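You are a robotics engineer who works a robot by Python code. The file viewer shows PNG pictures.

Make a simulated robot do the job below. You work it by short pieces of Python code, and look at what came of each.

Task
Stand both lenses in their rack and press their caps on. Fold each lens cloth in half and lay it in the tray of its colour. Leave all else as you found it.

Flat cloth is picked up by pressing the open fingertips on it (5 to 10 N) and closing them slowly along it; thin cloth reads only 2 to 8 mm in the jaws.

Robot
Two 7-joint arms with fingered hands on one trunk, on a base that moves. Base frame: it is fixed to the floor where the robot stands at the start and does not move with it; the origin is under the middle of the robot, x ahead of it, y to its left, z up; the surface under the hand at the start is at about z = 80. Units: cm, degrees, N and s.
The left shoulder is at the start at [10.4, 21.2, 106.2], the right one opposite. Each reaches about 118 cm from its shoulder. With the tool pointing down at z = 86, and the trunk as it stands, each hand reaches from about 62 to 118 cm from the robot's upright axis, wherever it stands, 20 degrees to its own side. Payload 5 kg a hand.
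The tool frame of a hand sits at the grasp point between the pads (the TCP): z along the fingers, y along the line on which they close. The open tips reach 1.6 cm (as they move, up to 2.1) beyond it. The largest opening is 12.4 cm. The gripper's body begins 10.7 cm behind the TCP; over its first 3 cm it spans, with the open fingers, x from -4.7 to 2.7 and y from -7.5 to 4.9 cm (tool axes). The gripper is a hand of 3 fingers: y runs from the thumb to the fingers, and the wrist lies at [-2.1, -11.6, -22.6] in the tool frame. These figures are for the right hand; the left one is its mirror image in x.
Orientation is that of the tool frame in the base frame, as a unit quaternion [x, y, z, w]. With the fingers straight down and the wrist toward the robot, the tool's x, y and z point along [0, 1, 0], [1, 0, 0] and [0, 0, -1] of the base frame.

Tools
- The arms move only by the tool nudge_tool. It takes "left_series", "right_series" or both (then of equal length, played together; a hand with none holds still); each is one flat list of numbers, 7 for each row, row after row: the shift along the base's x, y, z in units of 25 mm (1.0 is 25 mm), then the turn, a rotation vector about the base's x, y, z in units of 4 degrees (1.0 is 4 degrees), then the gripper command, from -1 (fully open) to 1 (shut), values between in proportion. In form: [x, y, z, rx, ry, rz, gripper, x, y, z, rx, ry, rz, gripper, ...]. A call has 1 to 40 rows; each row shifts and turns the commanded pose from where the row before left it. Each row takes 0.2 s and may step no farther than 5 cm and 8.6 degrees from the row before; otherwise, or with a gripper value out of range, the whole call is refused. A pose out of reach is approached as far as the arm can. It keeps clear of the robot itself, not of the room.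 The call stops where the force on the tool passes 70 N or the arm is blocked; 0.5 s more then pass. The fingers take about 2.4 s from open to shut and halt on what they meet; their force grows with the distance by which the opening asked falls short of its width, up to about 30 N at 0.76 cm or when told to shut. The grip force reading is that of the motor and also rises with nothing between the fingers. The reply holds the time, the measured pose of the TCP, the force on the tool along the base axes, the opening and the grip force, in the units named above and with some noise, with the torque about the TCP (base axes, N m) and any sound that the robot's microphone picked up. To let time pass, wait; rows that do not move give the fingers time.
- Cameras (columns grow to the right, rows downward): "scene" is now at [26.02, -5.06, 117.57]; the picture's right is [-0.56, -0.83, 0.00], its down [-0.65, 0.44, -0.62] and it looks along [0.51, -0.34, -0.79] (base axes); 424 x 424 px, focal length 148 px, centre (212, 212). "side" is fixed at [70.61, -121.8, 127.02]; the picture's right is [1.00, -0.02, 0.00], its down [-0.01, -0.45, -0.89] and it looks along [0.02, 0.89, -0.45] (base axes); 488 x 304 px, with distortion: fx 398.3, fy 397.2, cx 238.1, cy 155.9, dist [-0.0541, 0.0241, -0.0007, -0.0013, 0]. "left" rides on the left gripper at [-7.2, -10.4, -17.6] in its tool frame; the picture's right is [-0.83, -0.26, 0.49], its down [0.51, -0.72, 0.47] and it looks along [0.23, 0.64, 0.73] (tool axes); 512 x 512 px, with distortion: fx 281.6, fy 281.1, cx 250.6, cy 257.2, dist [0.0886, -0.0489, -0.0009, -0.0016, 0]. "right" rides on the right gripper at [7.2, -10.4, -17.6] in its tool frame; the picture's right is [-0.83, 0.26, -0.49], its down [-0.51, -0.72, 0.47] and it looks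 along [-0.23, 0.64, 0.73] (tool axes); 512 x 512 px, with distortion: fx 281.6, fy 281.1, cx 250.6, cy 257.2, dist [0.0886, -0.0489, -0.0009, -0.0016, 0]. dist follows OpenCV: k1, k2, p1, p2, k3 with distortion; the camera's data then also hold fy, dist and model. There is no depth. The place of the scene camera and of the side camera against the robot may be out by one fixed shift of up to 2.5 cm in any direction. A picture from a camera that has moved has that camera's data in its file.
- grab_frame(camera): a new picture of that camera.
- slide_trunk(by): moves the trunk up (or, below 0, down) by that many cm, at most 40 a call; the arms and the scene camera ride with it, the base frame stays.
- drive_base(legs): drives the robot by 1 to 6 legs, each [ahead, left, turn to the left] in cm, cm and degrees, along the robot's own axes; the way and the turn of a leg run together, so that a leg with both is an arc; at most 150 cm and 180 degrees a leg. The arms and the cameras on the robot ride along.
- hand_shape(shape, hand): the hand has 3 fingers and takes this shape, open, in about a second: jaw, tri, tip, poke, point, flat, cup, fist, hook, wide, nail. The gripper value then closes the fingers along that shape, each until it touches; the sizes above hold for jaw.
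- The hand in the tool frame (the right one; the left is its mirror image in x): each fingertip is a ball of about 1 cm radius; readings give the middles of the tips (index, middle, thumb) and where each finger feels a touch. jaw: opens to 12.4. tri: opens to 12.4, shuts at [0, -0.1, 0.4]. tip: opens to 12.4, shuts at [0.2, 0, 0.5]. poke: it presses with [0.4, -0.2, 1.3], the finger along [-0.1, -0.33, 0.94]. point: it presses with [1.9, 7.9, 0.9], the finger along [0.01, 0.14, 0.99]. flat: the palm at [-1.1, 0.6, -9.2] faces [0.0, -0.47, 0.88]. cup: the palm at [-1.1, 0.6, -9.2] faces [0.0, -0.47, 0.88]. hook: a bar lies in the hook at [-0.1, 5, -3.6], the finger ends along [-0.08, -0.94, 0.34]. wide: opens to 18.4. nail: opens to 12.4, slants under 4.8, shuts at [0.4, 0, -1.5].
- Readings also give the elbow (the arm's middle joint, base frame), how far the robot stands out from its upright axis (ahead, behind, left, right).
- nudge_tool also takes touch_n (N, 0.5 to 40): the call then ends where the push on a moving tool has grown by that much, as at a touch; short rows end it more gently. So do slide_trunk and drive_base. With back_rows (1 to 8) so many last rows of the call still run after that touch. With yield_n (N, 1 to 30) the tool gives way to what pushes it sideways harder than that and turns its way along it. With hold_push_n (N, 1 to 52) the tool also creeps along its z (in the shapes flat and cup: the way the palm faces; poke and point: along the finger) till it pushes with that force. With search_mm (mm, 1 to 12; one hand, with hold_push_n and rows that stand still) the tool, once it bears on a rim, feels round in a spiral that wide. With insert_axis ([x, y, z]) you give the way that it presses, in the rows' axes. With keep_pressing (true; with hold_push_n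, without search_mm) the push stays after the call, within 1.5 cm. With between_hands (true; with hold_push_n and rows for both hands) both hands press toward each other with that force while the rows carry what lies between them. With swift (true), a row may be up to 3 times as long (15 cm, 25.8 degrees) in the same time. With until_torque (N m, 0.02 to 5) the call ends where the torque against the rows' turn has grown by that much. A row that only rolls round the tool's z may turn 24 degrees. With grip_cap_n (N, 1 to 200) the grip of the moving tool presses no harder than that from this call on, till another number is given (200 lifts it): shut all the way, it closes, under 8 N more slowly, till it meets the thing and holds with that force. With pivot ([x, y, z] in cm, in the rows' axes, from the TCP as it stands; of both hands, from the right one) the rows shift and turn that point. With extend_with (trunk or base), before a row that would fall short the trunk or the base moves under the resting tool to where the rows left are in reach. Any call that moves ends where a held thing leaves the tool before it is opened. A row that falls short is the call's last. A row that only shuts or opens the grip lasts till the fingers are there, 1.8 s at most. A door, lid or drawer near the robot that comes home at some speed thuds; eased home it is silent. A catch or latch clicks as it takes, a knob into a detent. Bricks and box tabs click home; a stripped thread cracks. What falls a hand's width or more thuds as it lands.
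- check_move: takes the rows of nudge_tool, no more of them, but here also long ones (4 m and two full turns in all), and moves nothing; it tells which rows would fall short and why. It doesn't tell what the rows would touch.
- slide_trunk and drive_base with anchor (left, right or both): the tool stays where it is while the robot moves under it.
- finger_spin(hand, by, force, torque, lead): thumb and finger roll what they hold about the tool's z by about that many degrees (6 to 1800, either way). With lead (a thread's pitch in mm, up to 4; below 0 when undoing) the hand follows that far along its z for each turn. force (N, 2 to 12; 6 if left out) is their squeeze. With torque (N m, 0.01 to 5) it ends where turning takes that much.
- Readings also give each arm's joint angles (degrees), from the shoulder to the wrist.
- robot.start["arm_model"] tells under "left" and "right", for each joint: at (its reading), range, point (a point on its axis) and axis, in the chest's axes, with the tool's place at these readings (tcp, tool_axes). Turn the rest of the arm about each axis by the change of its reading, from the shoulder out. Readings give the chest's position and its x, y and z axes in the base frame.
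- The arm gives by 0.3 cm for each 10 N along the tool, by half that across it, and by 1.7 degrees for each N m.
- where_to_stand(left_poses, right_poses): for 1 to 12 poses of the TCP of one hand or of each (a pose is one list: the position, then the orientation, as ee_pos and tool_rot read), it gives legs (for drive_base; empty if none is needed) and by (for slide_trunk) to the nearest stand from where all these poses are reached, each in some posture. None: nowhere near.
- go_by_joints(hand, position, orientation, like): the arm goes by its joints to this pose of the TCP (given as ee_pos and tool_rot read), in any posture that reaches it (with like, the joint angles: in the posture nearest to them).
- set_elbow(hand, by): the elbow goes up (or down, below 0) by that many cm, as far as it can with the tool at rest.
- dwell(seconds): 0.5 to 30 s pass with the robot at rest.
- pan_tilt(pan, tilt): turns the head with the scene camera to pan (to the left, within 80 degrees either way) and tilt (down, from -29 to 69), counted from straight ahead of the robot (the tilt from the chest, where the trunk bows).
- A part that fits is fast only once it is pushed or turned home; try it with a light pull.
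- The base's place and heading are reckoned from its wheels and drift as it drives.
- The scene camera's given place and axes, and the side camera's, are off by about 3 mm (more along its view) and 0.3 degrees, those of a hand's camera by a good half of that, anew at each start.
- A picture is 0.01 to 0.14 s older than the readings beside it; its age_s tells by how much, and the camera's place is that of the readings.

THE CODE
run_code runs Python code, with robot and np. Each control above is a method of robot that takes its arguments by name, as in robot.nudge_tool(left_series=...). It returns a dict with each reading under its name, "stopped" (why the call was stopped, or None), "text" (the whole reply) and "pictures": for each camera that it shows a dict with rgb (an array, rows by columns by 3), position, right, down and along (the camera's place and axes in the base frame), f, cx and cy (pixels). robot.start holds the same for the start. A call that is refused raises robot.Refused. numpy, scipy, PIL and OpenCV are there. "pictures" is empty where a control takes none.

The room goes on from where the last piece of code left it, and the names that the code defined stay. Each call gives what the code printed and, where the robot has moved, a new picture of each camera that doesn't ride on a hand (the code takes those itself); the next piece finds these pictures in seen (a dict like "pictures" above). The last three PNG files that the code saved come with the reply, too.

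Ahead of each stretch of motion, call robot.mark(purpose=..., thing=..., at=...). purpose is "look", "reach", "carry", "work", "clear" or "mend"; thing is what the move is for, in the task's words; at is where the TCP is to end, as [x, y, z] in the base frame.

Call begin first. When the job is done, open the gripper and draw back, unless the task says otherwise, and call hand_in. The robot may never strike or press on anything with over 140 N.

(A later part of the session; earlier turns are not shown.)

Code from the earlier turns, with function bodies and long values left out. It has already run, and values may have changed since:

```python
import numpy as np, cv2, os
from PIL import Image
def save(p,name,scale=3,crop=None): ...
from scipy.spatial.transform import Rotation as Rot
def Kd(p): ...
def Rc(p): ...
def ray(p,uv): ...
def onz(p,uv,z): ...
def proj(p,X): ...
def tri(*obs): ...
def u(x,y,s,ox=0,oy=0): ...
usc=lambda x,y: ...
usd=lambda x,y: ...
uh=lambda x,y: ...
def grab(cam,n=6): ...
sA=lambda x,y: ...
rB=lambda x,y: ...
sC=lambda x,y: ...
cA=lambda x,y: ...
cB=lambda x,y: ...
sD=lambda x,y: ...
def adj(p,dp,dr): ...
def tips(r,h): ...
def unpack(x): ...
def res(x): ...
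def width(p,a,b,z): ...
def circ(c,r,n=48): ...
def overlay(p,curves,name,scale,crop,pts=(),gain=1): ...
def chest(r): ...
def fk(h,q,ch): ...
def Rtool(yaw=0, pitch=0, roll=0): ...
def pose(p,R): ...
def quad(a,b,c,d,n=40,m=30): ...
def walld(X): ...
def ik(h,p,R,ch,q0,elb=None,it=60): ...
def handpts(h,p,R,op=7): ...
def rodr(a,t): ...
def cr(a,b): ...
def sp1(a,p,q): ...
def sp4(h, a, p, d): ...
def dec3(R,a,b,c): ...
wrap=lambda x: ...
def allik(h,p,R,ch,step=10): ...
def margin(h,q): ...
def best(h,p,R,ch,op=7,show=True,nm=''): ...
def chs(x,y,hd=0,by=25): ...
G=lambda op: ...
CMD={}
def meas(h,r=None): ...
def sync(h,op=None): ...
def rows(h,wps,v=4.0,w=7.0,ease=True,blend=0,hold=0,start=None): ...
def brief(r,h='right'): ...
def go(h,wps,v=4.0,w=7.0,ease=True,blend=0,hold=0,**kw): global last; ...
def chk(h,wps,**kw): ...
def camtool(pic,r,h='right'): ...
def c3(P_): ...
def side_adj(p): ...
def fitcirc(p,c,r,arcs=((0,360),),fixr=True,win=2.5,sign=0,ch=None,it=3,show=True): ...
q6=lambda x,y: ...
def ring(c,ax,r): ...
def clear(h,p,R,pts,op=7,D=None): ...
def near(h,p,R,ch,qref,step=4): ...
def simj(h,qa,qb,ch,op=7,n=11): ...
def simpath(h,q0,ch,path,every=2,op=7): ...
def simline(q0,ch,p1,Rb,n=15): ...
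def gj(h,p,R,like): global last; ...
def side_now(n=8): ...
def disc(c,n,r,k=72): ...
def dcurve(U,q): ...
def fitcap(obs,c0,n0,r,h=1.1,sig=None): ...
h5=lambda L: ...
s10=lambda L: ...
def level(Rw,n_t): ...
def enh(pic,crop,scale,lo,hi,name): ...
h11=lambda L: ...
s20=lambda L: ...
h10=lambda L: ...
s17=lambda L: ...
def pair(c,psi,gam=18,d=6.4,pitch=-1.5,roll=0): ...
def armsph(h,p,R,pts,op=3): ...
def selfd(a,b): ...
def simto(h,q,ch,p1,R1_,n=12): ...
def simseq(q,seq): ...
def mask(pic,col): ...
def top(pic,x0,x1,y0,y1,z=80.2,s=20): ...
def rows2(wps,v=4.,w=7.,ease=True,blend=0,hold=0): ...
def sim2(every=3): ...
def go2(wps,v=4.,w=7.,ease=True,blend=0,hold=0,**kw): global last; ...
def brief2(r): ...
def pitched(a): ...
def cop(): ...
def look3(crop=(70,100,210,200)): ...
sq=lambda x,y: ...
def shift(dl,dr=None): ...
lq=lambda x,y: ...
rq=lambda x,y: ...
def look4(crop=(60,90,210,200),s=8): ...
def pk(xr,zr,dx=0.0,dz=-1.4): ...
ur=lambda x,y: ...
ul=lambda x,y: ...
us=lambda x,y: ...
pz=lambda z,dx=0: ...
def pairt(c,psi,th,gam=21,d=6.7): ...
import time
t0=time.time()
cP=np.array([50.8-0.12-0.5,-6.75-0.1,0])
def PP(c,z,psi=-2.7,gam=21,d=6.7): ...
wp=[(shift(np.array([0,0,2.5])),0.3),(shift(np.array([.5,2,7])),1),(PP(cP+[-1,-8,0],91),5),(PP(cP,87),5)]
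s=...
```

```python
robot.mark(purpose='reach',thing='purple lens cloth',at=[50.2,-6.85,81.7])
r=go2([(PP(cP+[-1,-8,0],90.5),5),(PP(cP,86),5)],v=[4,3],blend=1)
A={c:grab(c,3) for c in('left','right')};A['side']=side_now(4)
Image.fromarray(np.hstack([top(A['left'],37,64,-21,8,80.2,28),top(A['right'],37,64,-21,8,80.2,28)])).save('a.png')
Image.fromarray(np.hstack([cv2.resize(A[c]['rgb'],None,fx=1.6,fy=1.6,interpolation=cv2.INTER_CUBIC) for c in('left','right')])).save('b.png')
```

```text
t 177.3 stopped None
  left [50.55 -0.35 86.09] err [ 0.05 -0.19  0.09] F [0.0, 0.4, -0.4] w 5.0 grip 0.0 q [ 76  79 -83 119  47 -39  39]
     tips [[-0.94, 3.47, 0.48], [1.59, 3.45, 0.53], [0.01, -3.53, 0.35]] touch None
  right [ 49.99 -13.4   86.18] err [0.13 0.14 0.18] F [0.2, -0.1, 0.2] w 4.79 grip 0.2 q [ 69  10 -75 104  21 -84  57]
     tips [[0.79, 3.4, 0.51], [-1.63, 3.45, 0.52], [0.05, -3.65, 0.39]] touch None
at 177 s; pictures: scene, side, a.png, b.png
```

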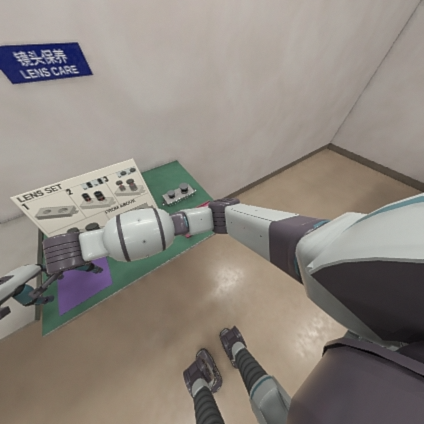

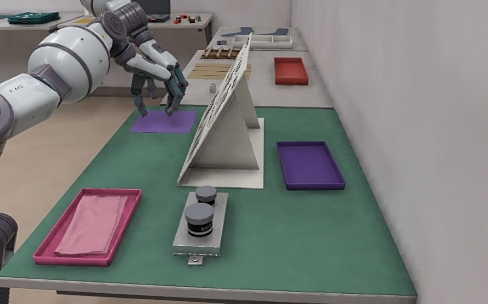

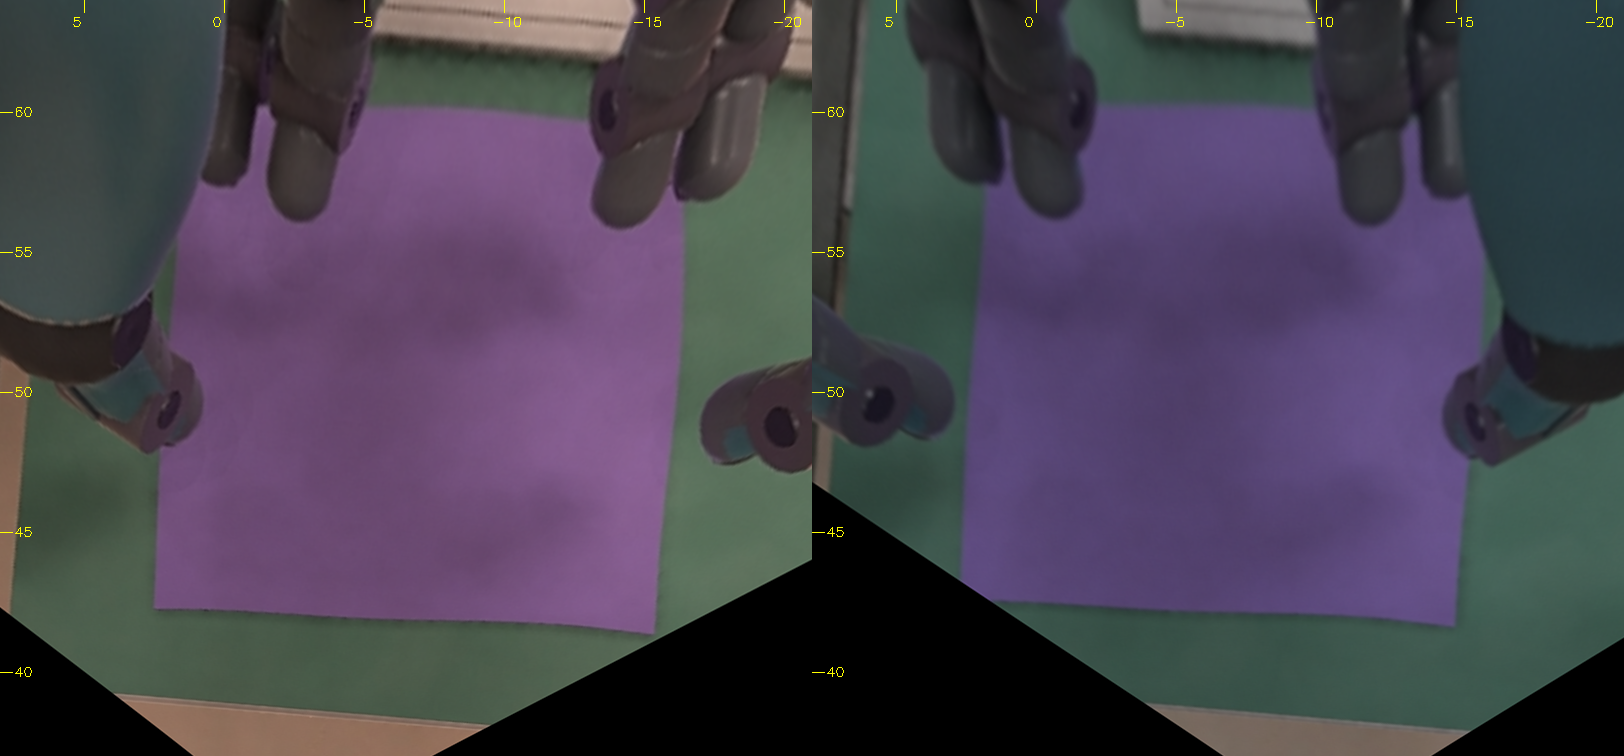

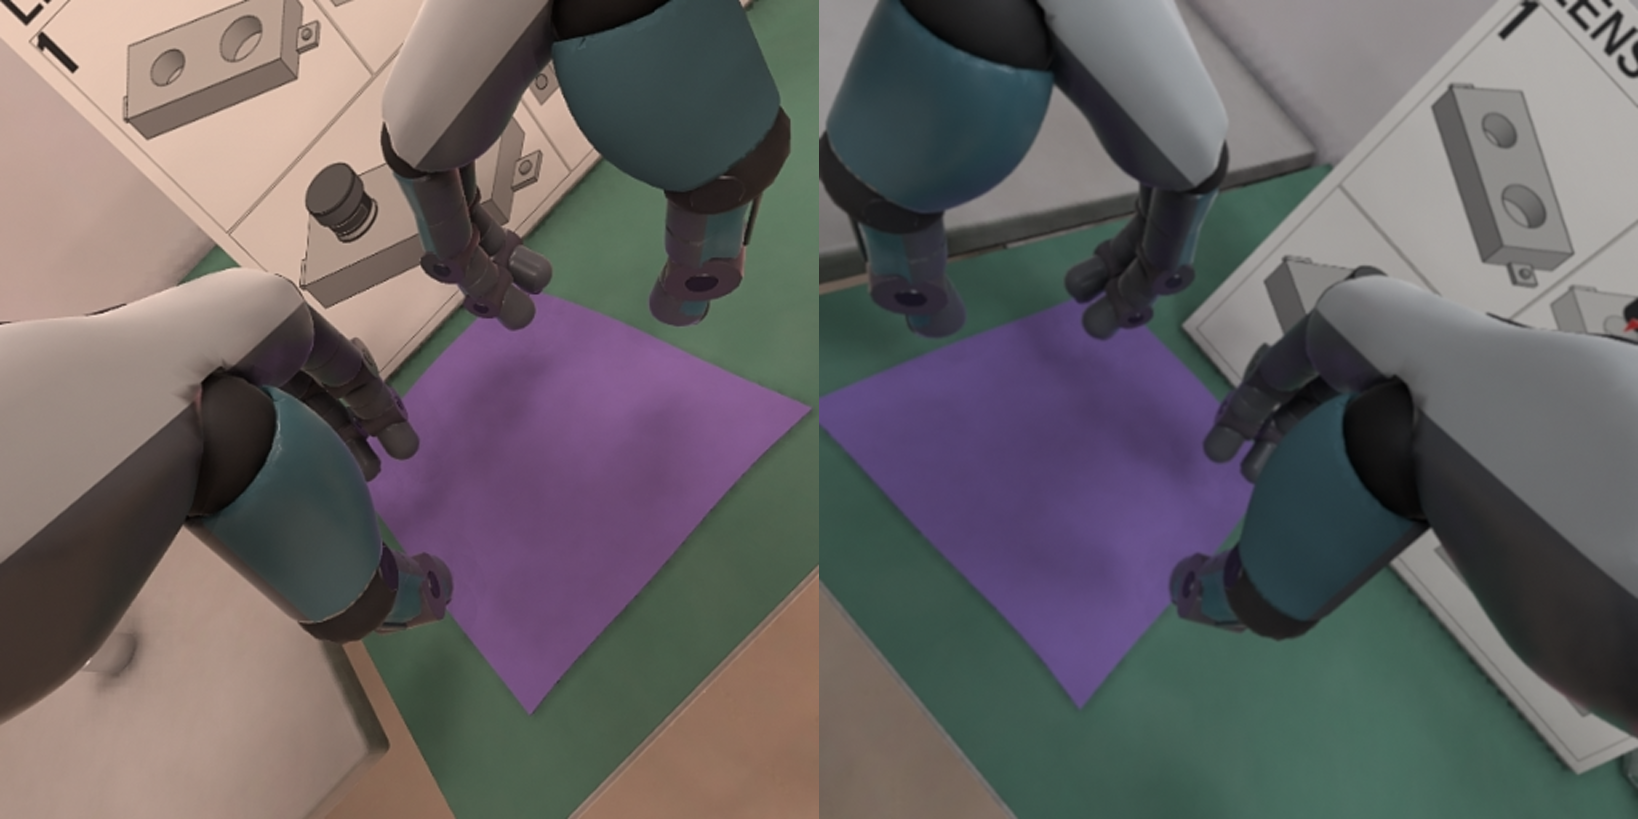

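```python
cP=np.array([50.5,-6.75,0])
r=go2([(PP(cP,82.3,-1.8,21,6.4),5)],v=1.2)
r=go2([(PP(cP,81.85,-1.8,21,6.4),5)],v=.25,ease=False,hold=4,hold_push_n=10,grip_cap_n=18)
cop()
```

```text
t 178.7 stopped None
  left [50.7  -0.53 82.27] err [-0.   -0.18 -0.03] F [-0.4, 0.4, -0.7] w 5.0 grip 0.0 q [ 73  76 -84 116  42 -37  43]
     tips [[-0.94, 3.47, 0.48], [1.59, 3.45, 0.53], [0.01, -3.53, 0.35]] touch None
  right [ 50.41 -13.19  82.44] err [ 0.11 -0.04  0.14] F [0.0, 0.0, 0.1] w 4.79 grip 0.0 q [ 67  10 -76 101  18 -80  56]
     tips [[0.79, 3.4, 0.51], [-1.63, 3.45, 0.52], [0.05, -3.65, 0.39]] touch None
t 180.2 stopped None
  left [50.66 -0.45 81.43] err [-0.04 -0.1  -0.42] F [-0.7, 0.6, 10.6] w 4.77 grip 0.0 q [ 72  76 -83 116  41 -37  43]
     tips [[-0.85, 3.34, 0.58], [1.52, 3.41, 0.5], [0.01, -3.59, 0.35]] touch [[-1.27, 3.66, 1.66], None, None]
  right [ 50.29 -13.18  81.63] err [-0.01 -0.03 -0.22] F [-0.1, 0.1, 8.5] w 5.04 grip 0.1 q [ 66  10 -76 100  18 -79  56]
     tips [[0.86, 3.54, 0.52], [-1.49, 3.52, 0.56], [0.05, -3.65, 0.39]] touch [[1.42, 3.69, 1.64], None, None]
   > left_mean force: [0.37, 0.93, 12.6]
   > right_mean force: [1.22, -1.76, 12.02]
left F tool [  0.33  -0.92 -10.59] T tool [-0.23 -0.02  0.11] cop y 2.29 R z row [ 0.01 -0.   -1.  ]
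right F tool [ 0.14 -0.07 -8.5 ] T tool [-0.1   0.03  0.06] cop y 1.14 R z row [ 0. -0. -1.]
at 180 s; pictures: scene, side
```

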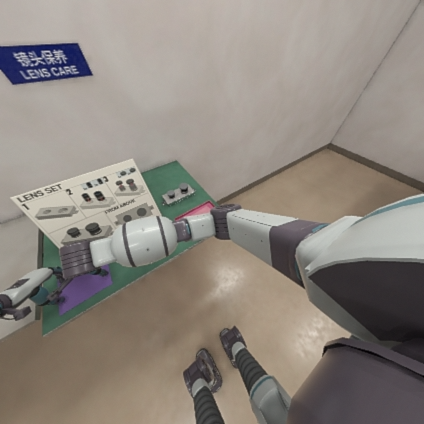

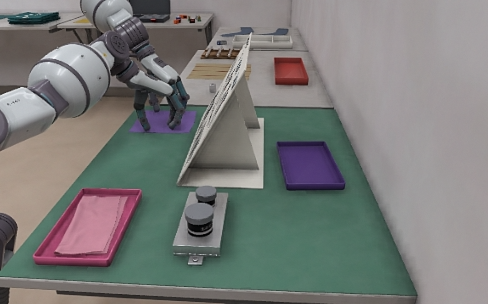

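```python
robot.mark(purpose='work',thing='purple lens cloth (pinch up its middle line)',at=[50.5,-6.75,81.6])
Pq={'left':pitched(-.55)['left'],'right':pitched(-.25)['right']}
r=go2([(Pq,5)],w=.3,ease=False,hold=2,hold_push_n=10)
cop()
```

```text
t 181.5 stopped None
  left [50.63 -0.41 81.39] err [-0.03  0.04 -0.04] F [-0.3, -0.1, 9.1] w 5.05 grip 0.1 q [ 72  76 -83 116  41 -36  43]
     tips [[-0.85, 3.34, 0.58], [1.5, 3.46, 0.56], [-0.07, -3.65, 0.26]] touch [[-1.32, 3.55, 1.59], None, [-0.5, -4.0, 1.61]]
  right [ 50.3  -13.17  81.63] err [0.01 0.01 0.  ] F [1.1, -0.2, 9.2] w 5.07 grip 0.1 q [ 66  10 -76 100  18 -79  56]
     tips [[0.86, 3.56, 0.48], [-1.49, 3.52, 0.56], [0.05, -3.61, 0.29]] touch [[1.43, 3.68, 1.6], None, None]
   > left_mean force: [-0.31, 0.78, 9.29]
   > right_mean force: [1.41, -0.47, 9.65]
left F tool [-0.18 -0.22 -9.1 ] T tool [-0.06 -0.04  0.1 ] cop y 0.7 R z row [ 0.  0. -1.]
right F tool [-0.56  0.98 -9.2 ] T tool [-0.15 -0.06 -0.04] cop y 1.44 R z row [-0.  0. -1.]
at 182 s; pictures: scene, side
```

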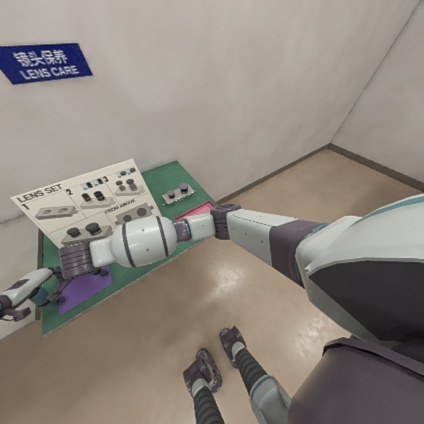

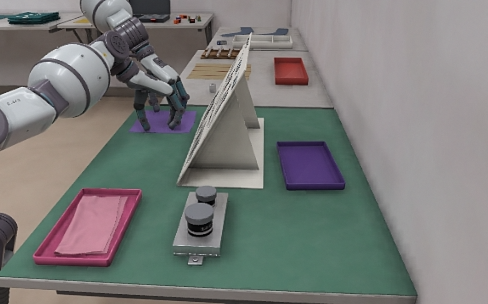

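```python
Pq={'left':pitched(-.1)['left'],'right':pitched(-.45)['right']}
s,c=rows2([(Pq,5)],w=1,ease=False)
for o in np.arange(4.6,1.7,-.4):
    for h in('left','right'): s[h+'_series']+=[0,0,0,0,0,0,float(G(o))]
r=robot.nudge_tool(**s,hold_push_n=10);last=r
for h in c: CMD[h]=c[h];CMD[h][2]=float(o)
brief2(r);cop();print(CMD['left'][0],CMD['right'][0],o)
A=look4((110,90,220,150),10)
```

```text
t 183.1 stopped stopped in row 3 (left hand): the held thing left the tool; the commanded pose is now the measured one
  left [51.12 -0.68 81.6 ] err [ 0.49 -0.27  0.21] F [1.4, -1.3, 3.0] w 4.12 grip 0.1 q [ 71  76 -83 116  39 -36  45]
     tips [[-0.87, 3.33, 0.53], [1.47, 3.17, 0.59], [-0.09, -2.96, 0.25]] touch [None, None, [-0.63, -3.36, 1.61]]
  right [ 50.53 -12.95  81.53] err [ 0.23  0.22 -0.1 ] F [-0.9, 0.4, 0.0] w 3.0 grip 6.8 q [ 66  11 -76 100  17 -78  57]
     tips [[0.9, 2.24, 0.41], [-1.5, 2.3, 0.41], [0.11, -1.92, 0.16]] touch None
   > left_mean force: [2.91, -1.87, 7.01]
   > right_mean force: [2.49, 1.91, 7.44]
   > stopped in row 3 (left hand): the held thing left the tool; the commanded pose is now the measured one
left F tool [-0.66  1.84 -2.97] T tool [ 0.07 -0.04 -0.  ] cop y -3.34 R z row [ 0.    0.01 -1.  ]
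right F tool [ 0.68 -0.72 -0.  ] T tool [ 0.02 -0.   -0.01] cop y -253.17 R z row [ 0.01  0.01 -1.  ]
[50.63 -0.41 81.39] [ 50.3  -13.17  81.63] 1.7999999999999972
at 184 s; pictures: scene, side, a.png, c.png
```

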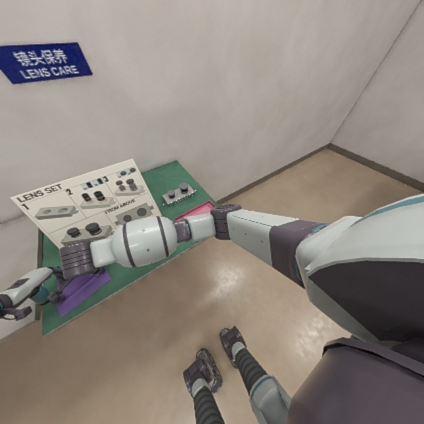

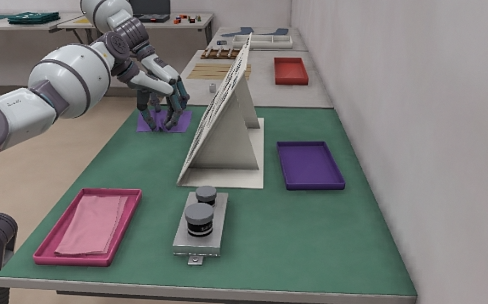

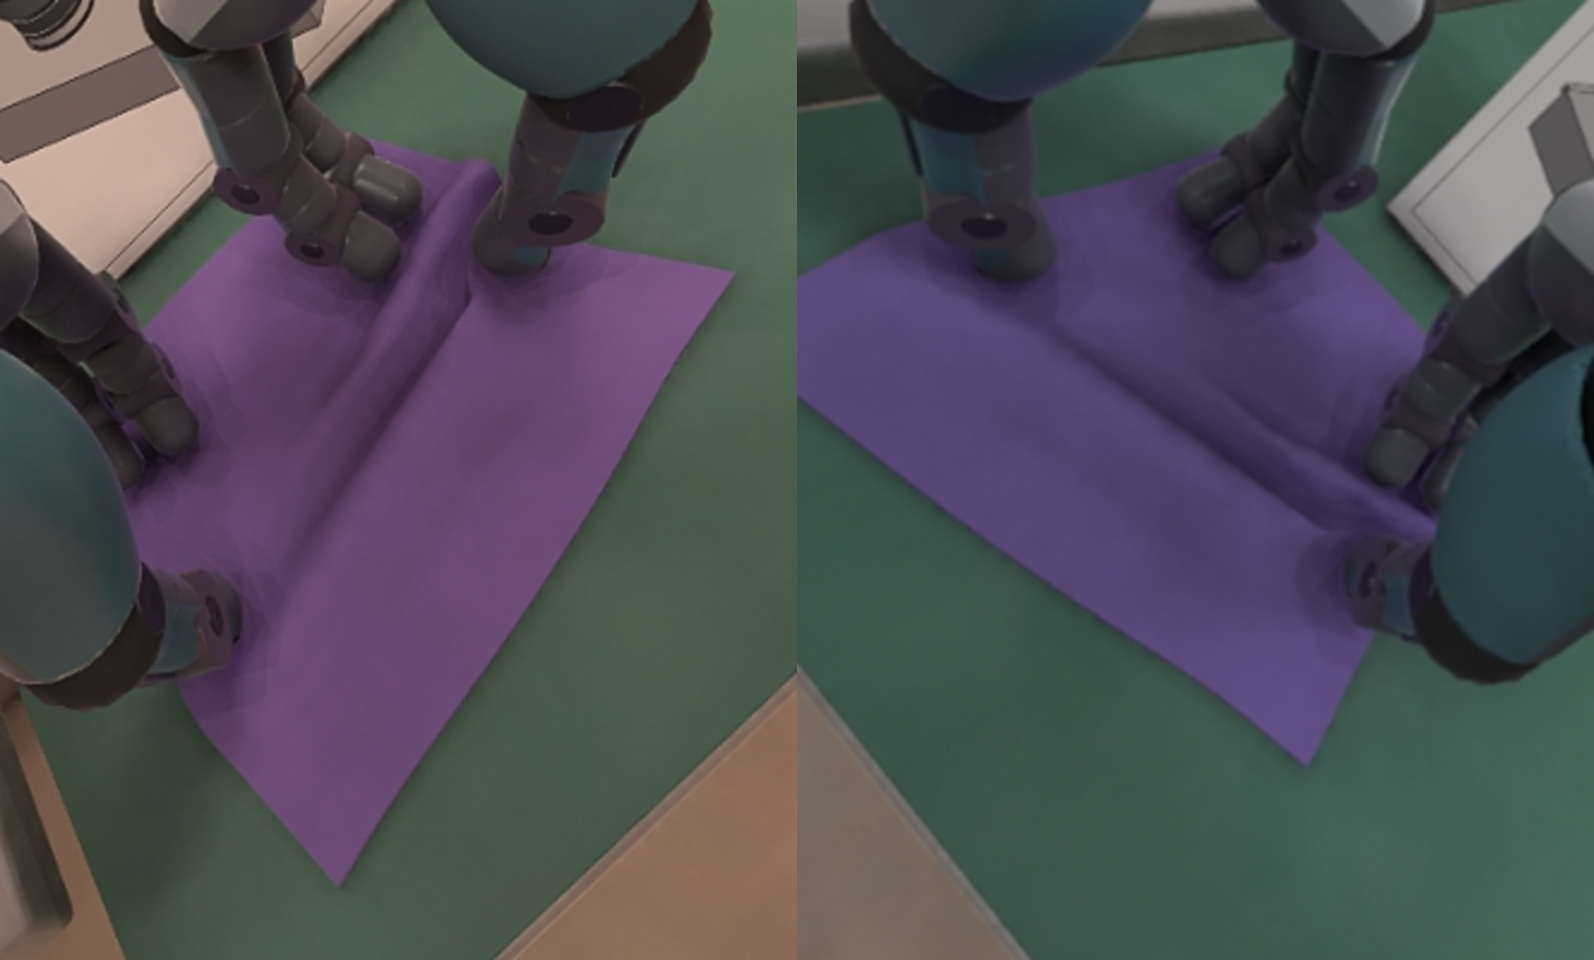

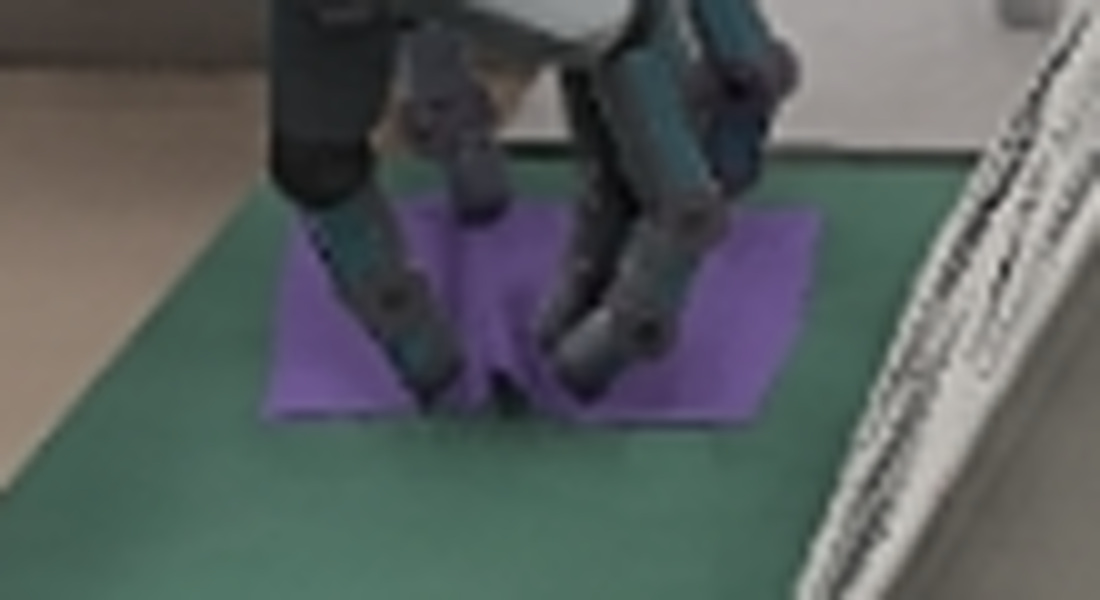

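```python
sync('left',4.1);sync('right',2.2)
Pq={'left':pitched(.45)['left'],'right':pitched(.45)['right']}
s,c=rows2([(Pq,None)],w=1,ease=False,hold=3)
for h in('left','right'): s[h+'_series']+=[0,0,0,0,0,0,1.]*5
r=robot.nudge_tool(**s,hold_push_n=10,grip_cap_n=18);last=r
for h in c: CMD[h]=c[h];CMD[h][2]=0
brief2(r);cop()
A=look4((110,90,220,150),10)
```

```text
t 187.1 stopped None
  left [51.25 -0.54 81.52] err [ 0.13  0.14 -0.08] F [4.8, -0.2, 11.2] w 0.3 grip 18.5 q [ 71  76 -83 116  40 -36  45]
     tips [[-0.94, 0.87, 0.45], [1.45, 0.57, 0.15], [-0.08, -0.41, 0.05]] touch None
  right [ 50.67 -13.09  81.54] err [ 0.14 -0.14  0.01] F [4.3, -0.5, 11.2] w 0.59 grip 18.0 q [ 66  10 -76 100  17 -78  56]
     tips [[0.92, 1.4, 0.53], [-1.64, 0.97, 0.37], [0.19, -0.36, 0.1]] touch [[1.36, 1.36, 1.58], None, None]
   > left_mean force: [1.59, -0.37, 9.39]
   > right_mean force: [3.8, 1.14, 9.84]
left F tool [  1.7    4.64 -11.14] T tool [-0.16 -0.07 -0.1 ] cop y 0.77 R z row [ 0.    0.01 -1.  ]
right F tool [ -1.85   4.06 -11.15] T tool [-0.2   0.11  0.06] cop y 1.19 R z row [ 0.    0.01 -1.  ]
at 187 s; pictures: scene, side, a.png, c.png
```

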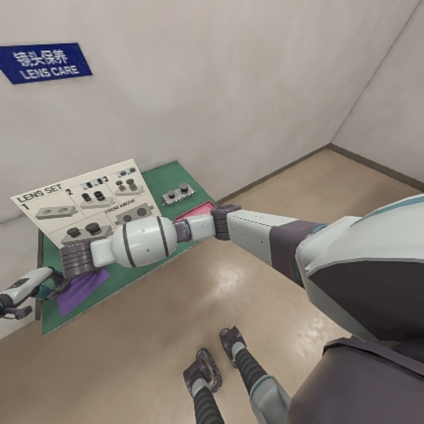

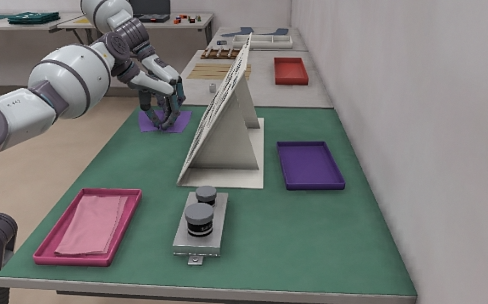

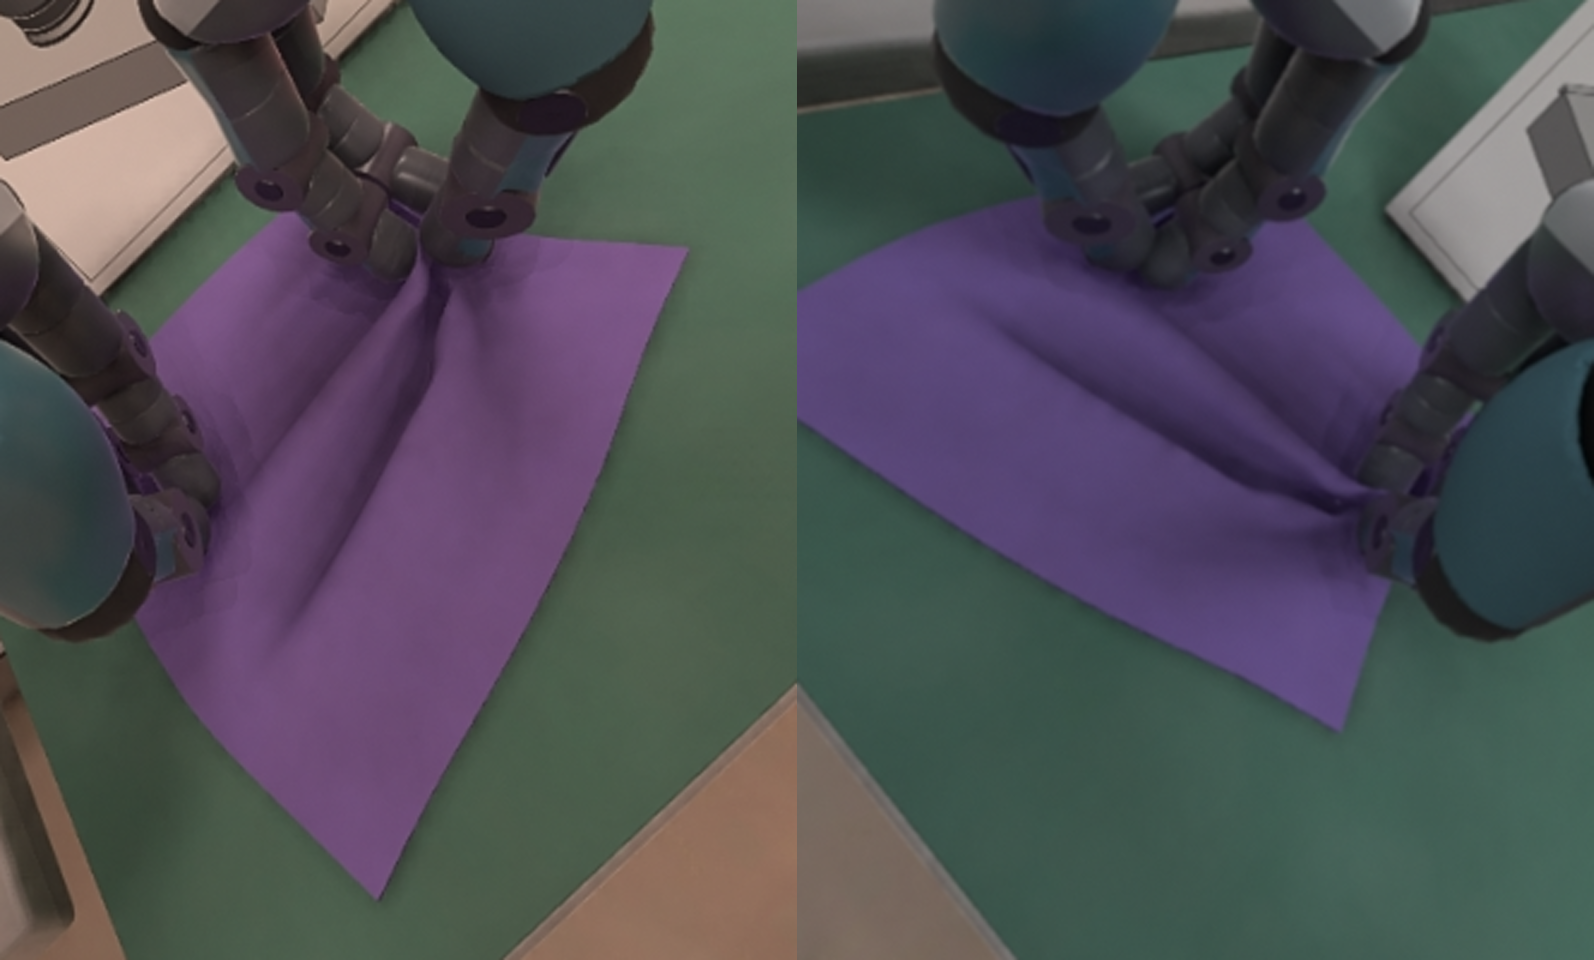

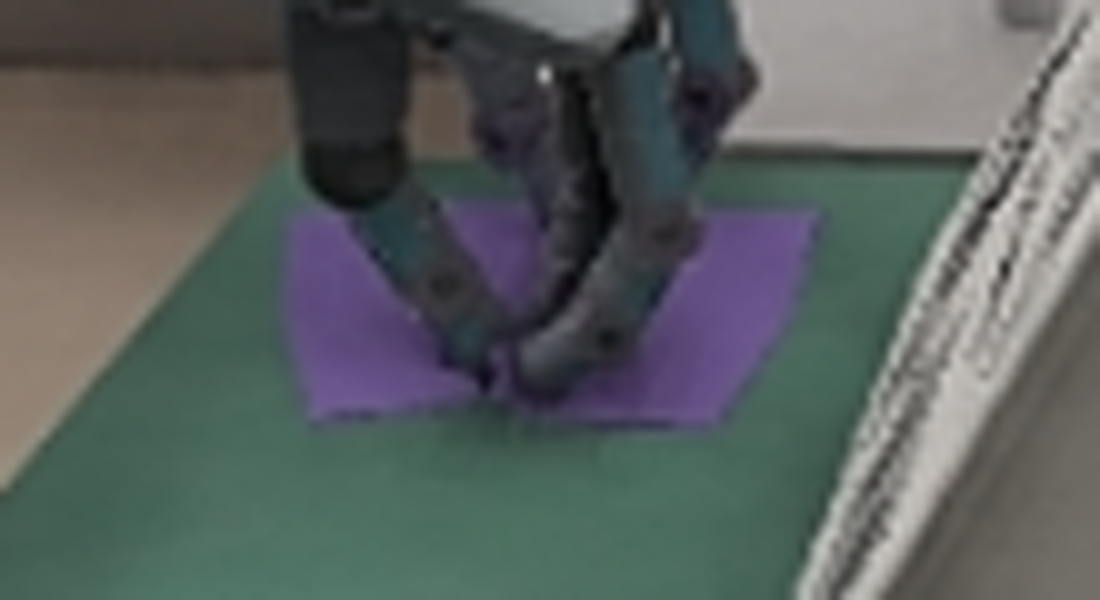

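```python
robot.mark(purpose='mend',thing='purple lens cloth (left pinch missed: raise a ridge)',at=[50.7,-13.1,87.5])
sync('left',0);sync('right',0)
P0=PP(np.array([50.9,-6.8,0]),0,-1.8,21,6.3)
mk=lambda zl,zr:{'left':(P0['left'][0]+[0,0,zl],P0['left'][1]),'right':(P0['right'][0]+[0,0,zr],P0['right'][1])}
r=go2([(mk(83.2,82.3),0)],v=.6,ease=False)
A=look4((110,90,220,150),10)
```

```text
t 188.3 stopped stopped in row 3 (left hand): the held thing left the tool; the commanded pose is now the measured one
  left [50.88 -0.63 82.44] err [-0.22 -0.13 -0.76] F [0.5, -0.4, 0.2] w 0.0 grip 18.4 q [ 72  76 -83 116  43 -38  42]
     tips [[-0.92, 0.95, 0.56], [1.62, 0.37, 0.37], [0.01, -0.58, 0.27]] touch None
  right [ 50.73 -12.91  81.88] err [ 0.03  0.19 -0.42] F [0.4, 0.1, 0.0] w 0.48 grip 18.3 q [ 66  10 -76 100  18 -79  56]
     tips [[0.92, 1.34, 0.46], [-1.45, 0.87, 0.27], [0.26, -0.5, 0.1]] touch None
   > stopped in row 3 (left hand): the held thing left the tool; the commanded pose is now the measured one
at 189 s; pictures: scene, side, a.png, c.png
```

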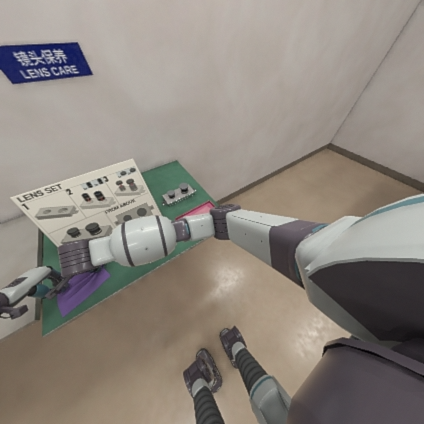

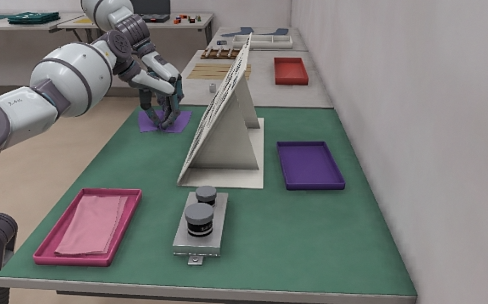

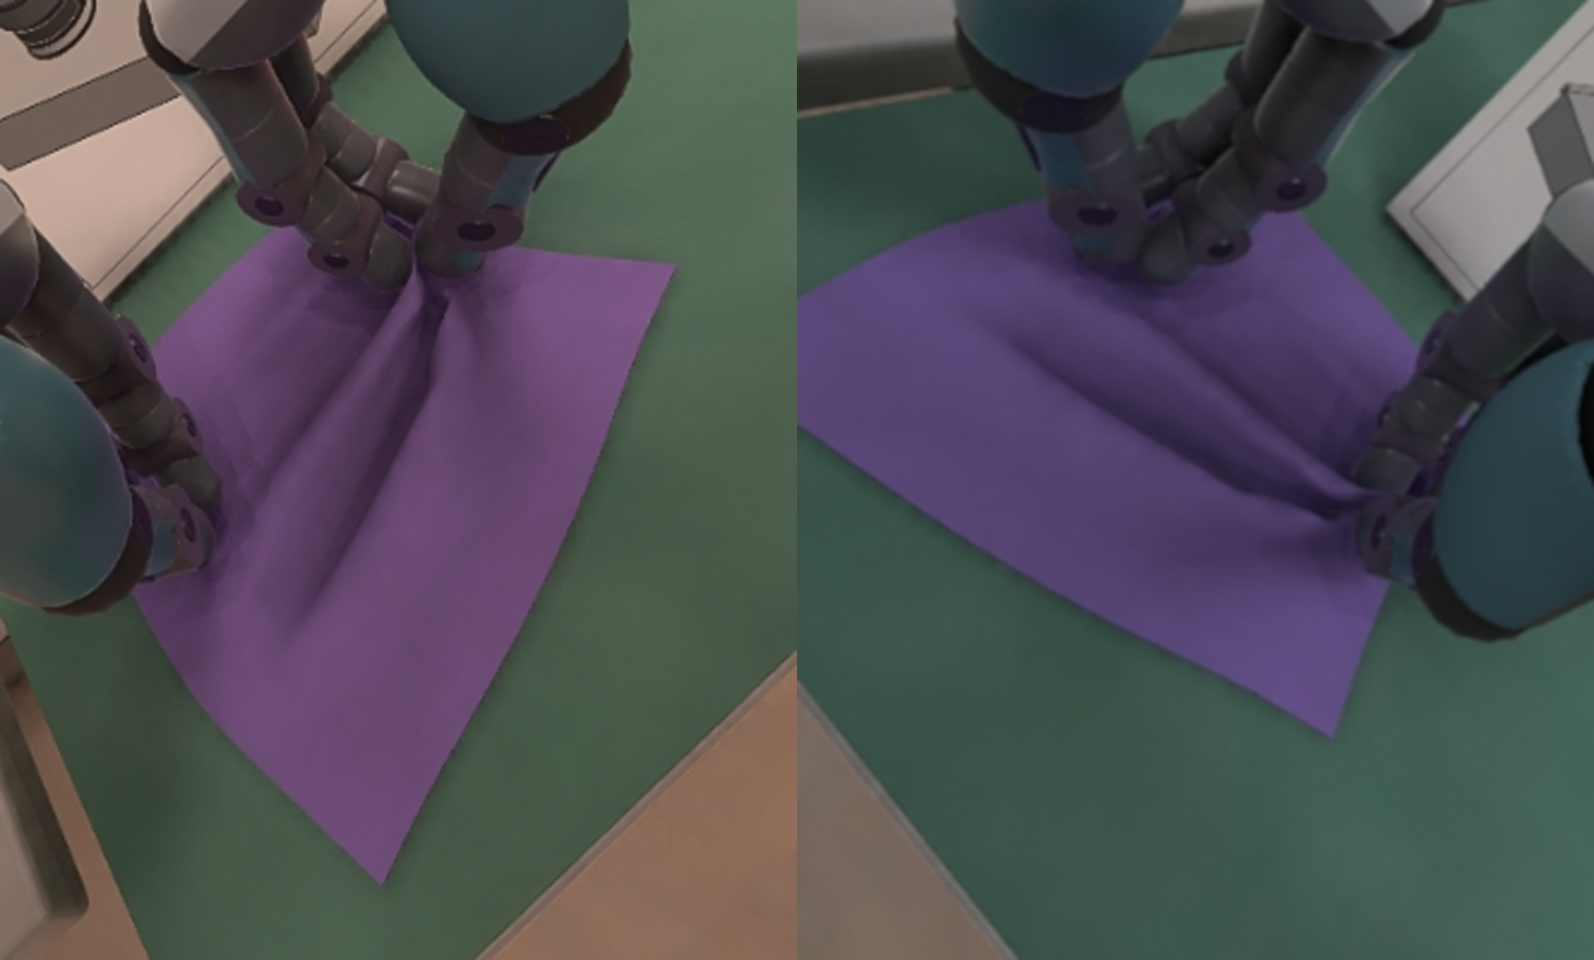

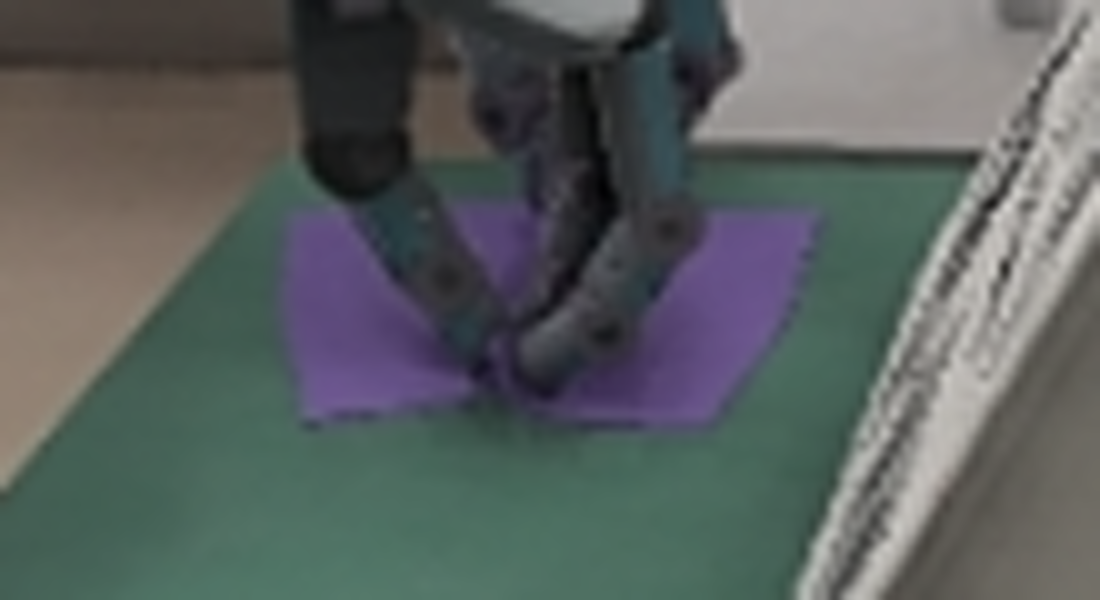

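```python
CMD['left'][2]=0.5
r=go2([(mk(87.5,88),{'left':5,'right':0})],v=1.1)
A=look4((110,70,220,150),10)
```

```text
t 193.3 stopped None
  left [50.97 -0.58 87.24] err [-0.13 -0.08 -0.26] F [-0.9, -0.5, -0.6] w 4.56 grip 0.0 q [ 75  79 -80 120  48 -40  39]
     tips [[-0.86, 3.45, 0.48], [1.54, 3.42, 0.55], [0.0, -3.49, 0.43]] touch None
  right [ 50.69 -13.13  87.79] err [-0.01 -0.03 -0.21] F [0.1, 0.7, -0.4] w 0.48 grip 17.9 q [ 69  10 -73 104  22 -85  55]
     tips [[0.92, 1.34, 0.46], [-1.45, 0.87, 0.27], [0.26, -0.5, 0.1]] touch None
at 193 s; pictures: scene, side, a.png, c.png
```

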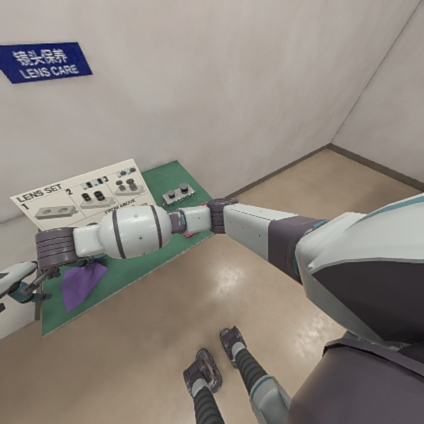

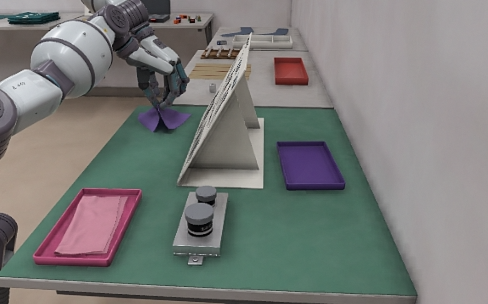

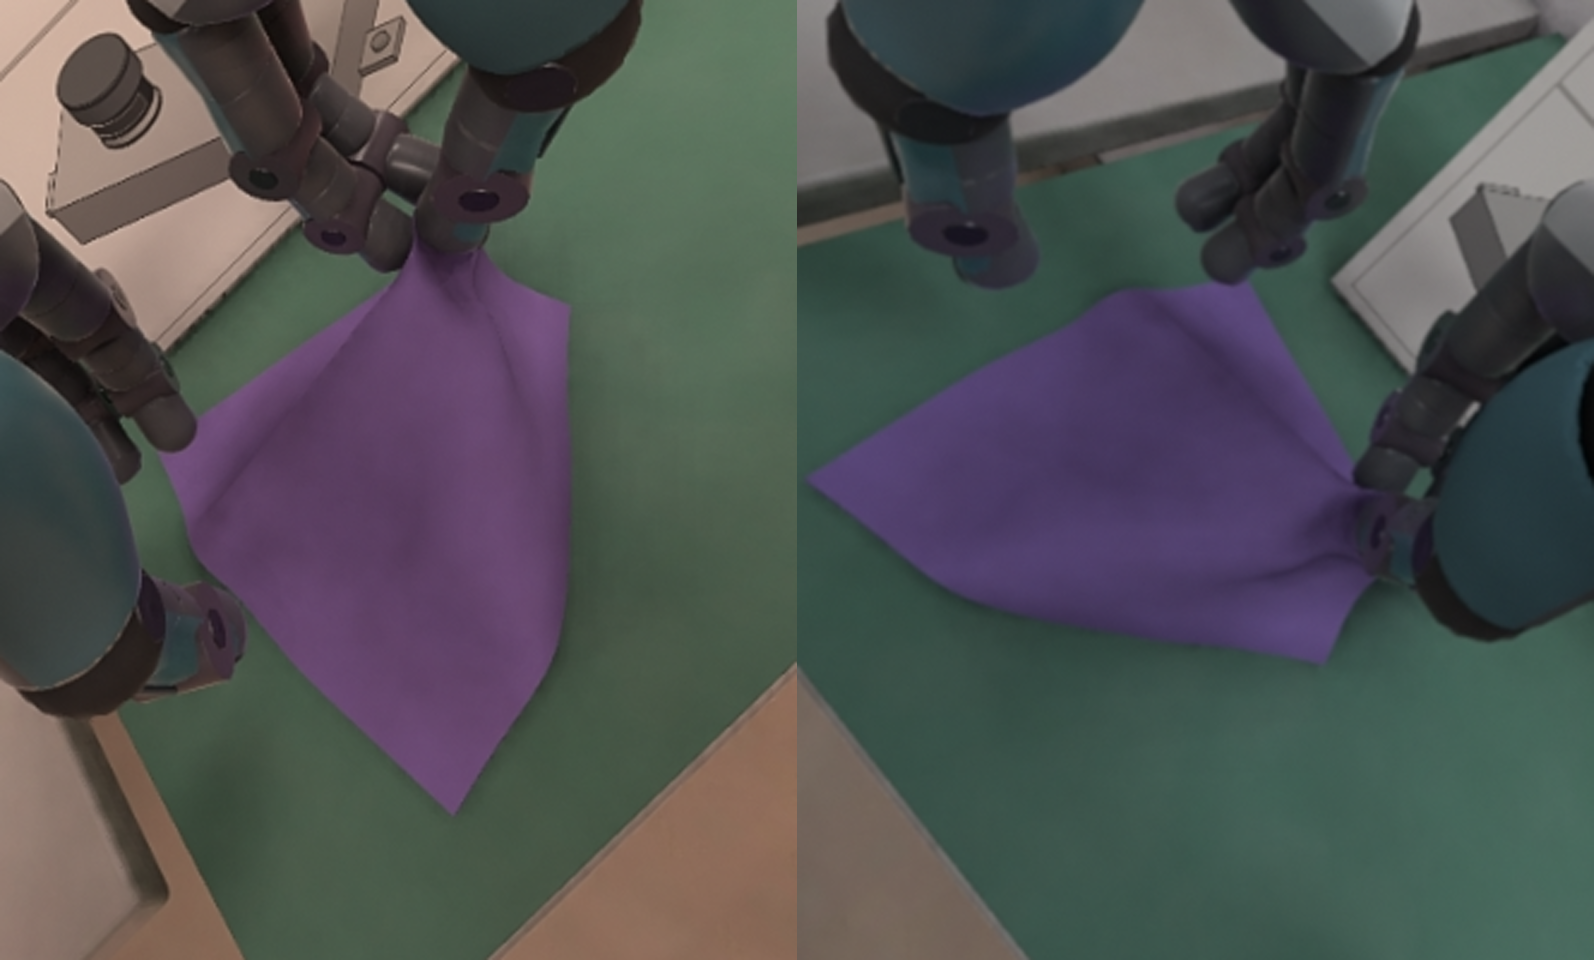

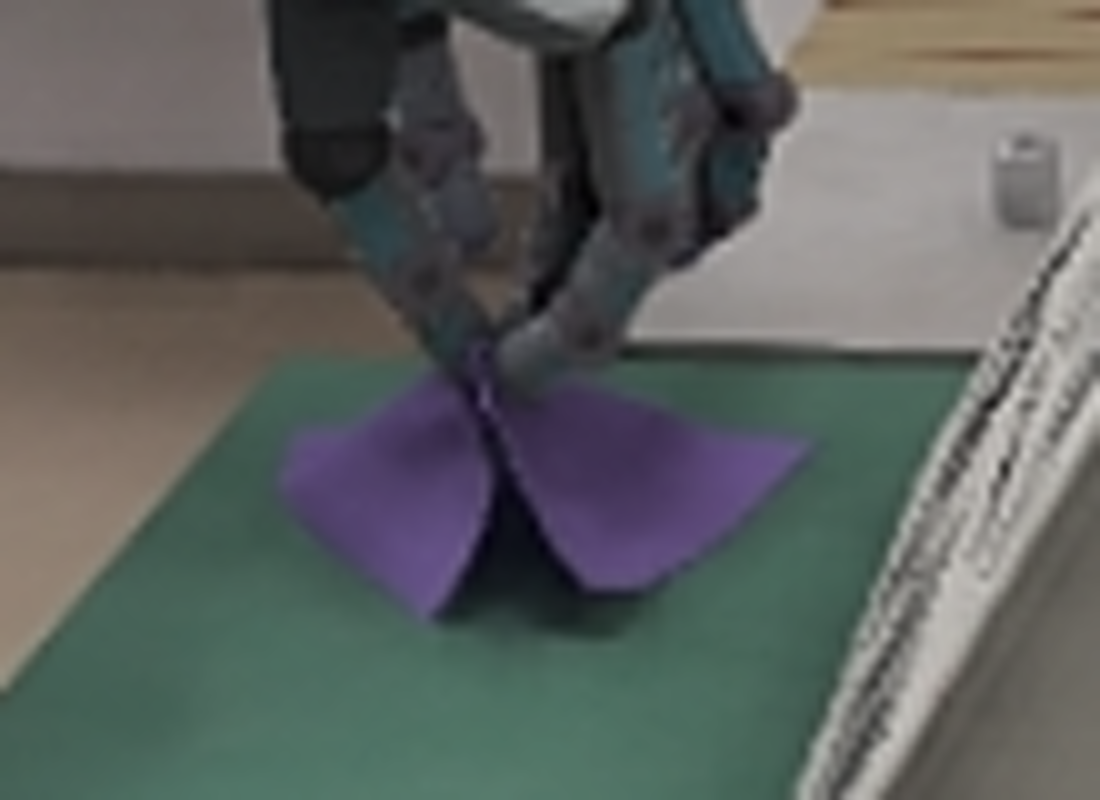

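```python
B={c:grab(c,5) for c in('left','right')};B['side']=side_now(6)
save(B['left'],'a.png',5,(230,190,440,450));save(B['right'],'b.png',5,(0,200,260,390))
Image.fromarray(np.hstack([top(B['left'],37,64,-21,8,80.3,28),top(B['right'],37,64,-21,8,80.3,28)])).save('c.png')
```

```text
at 193 s; pictures: a.png, b.png, c.png
```

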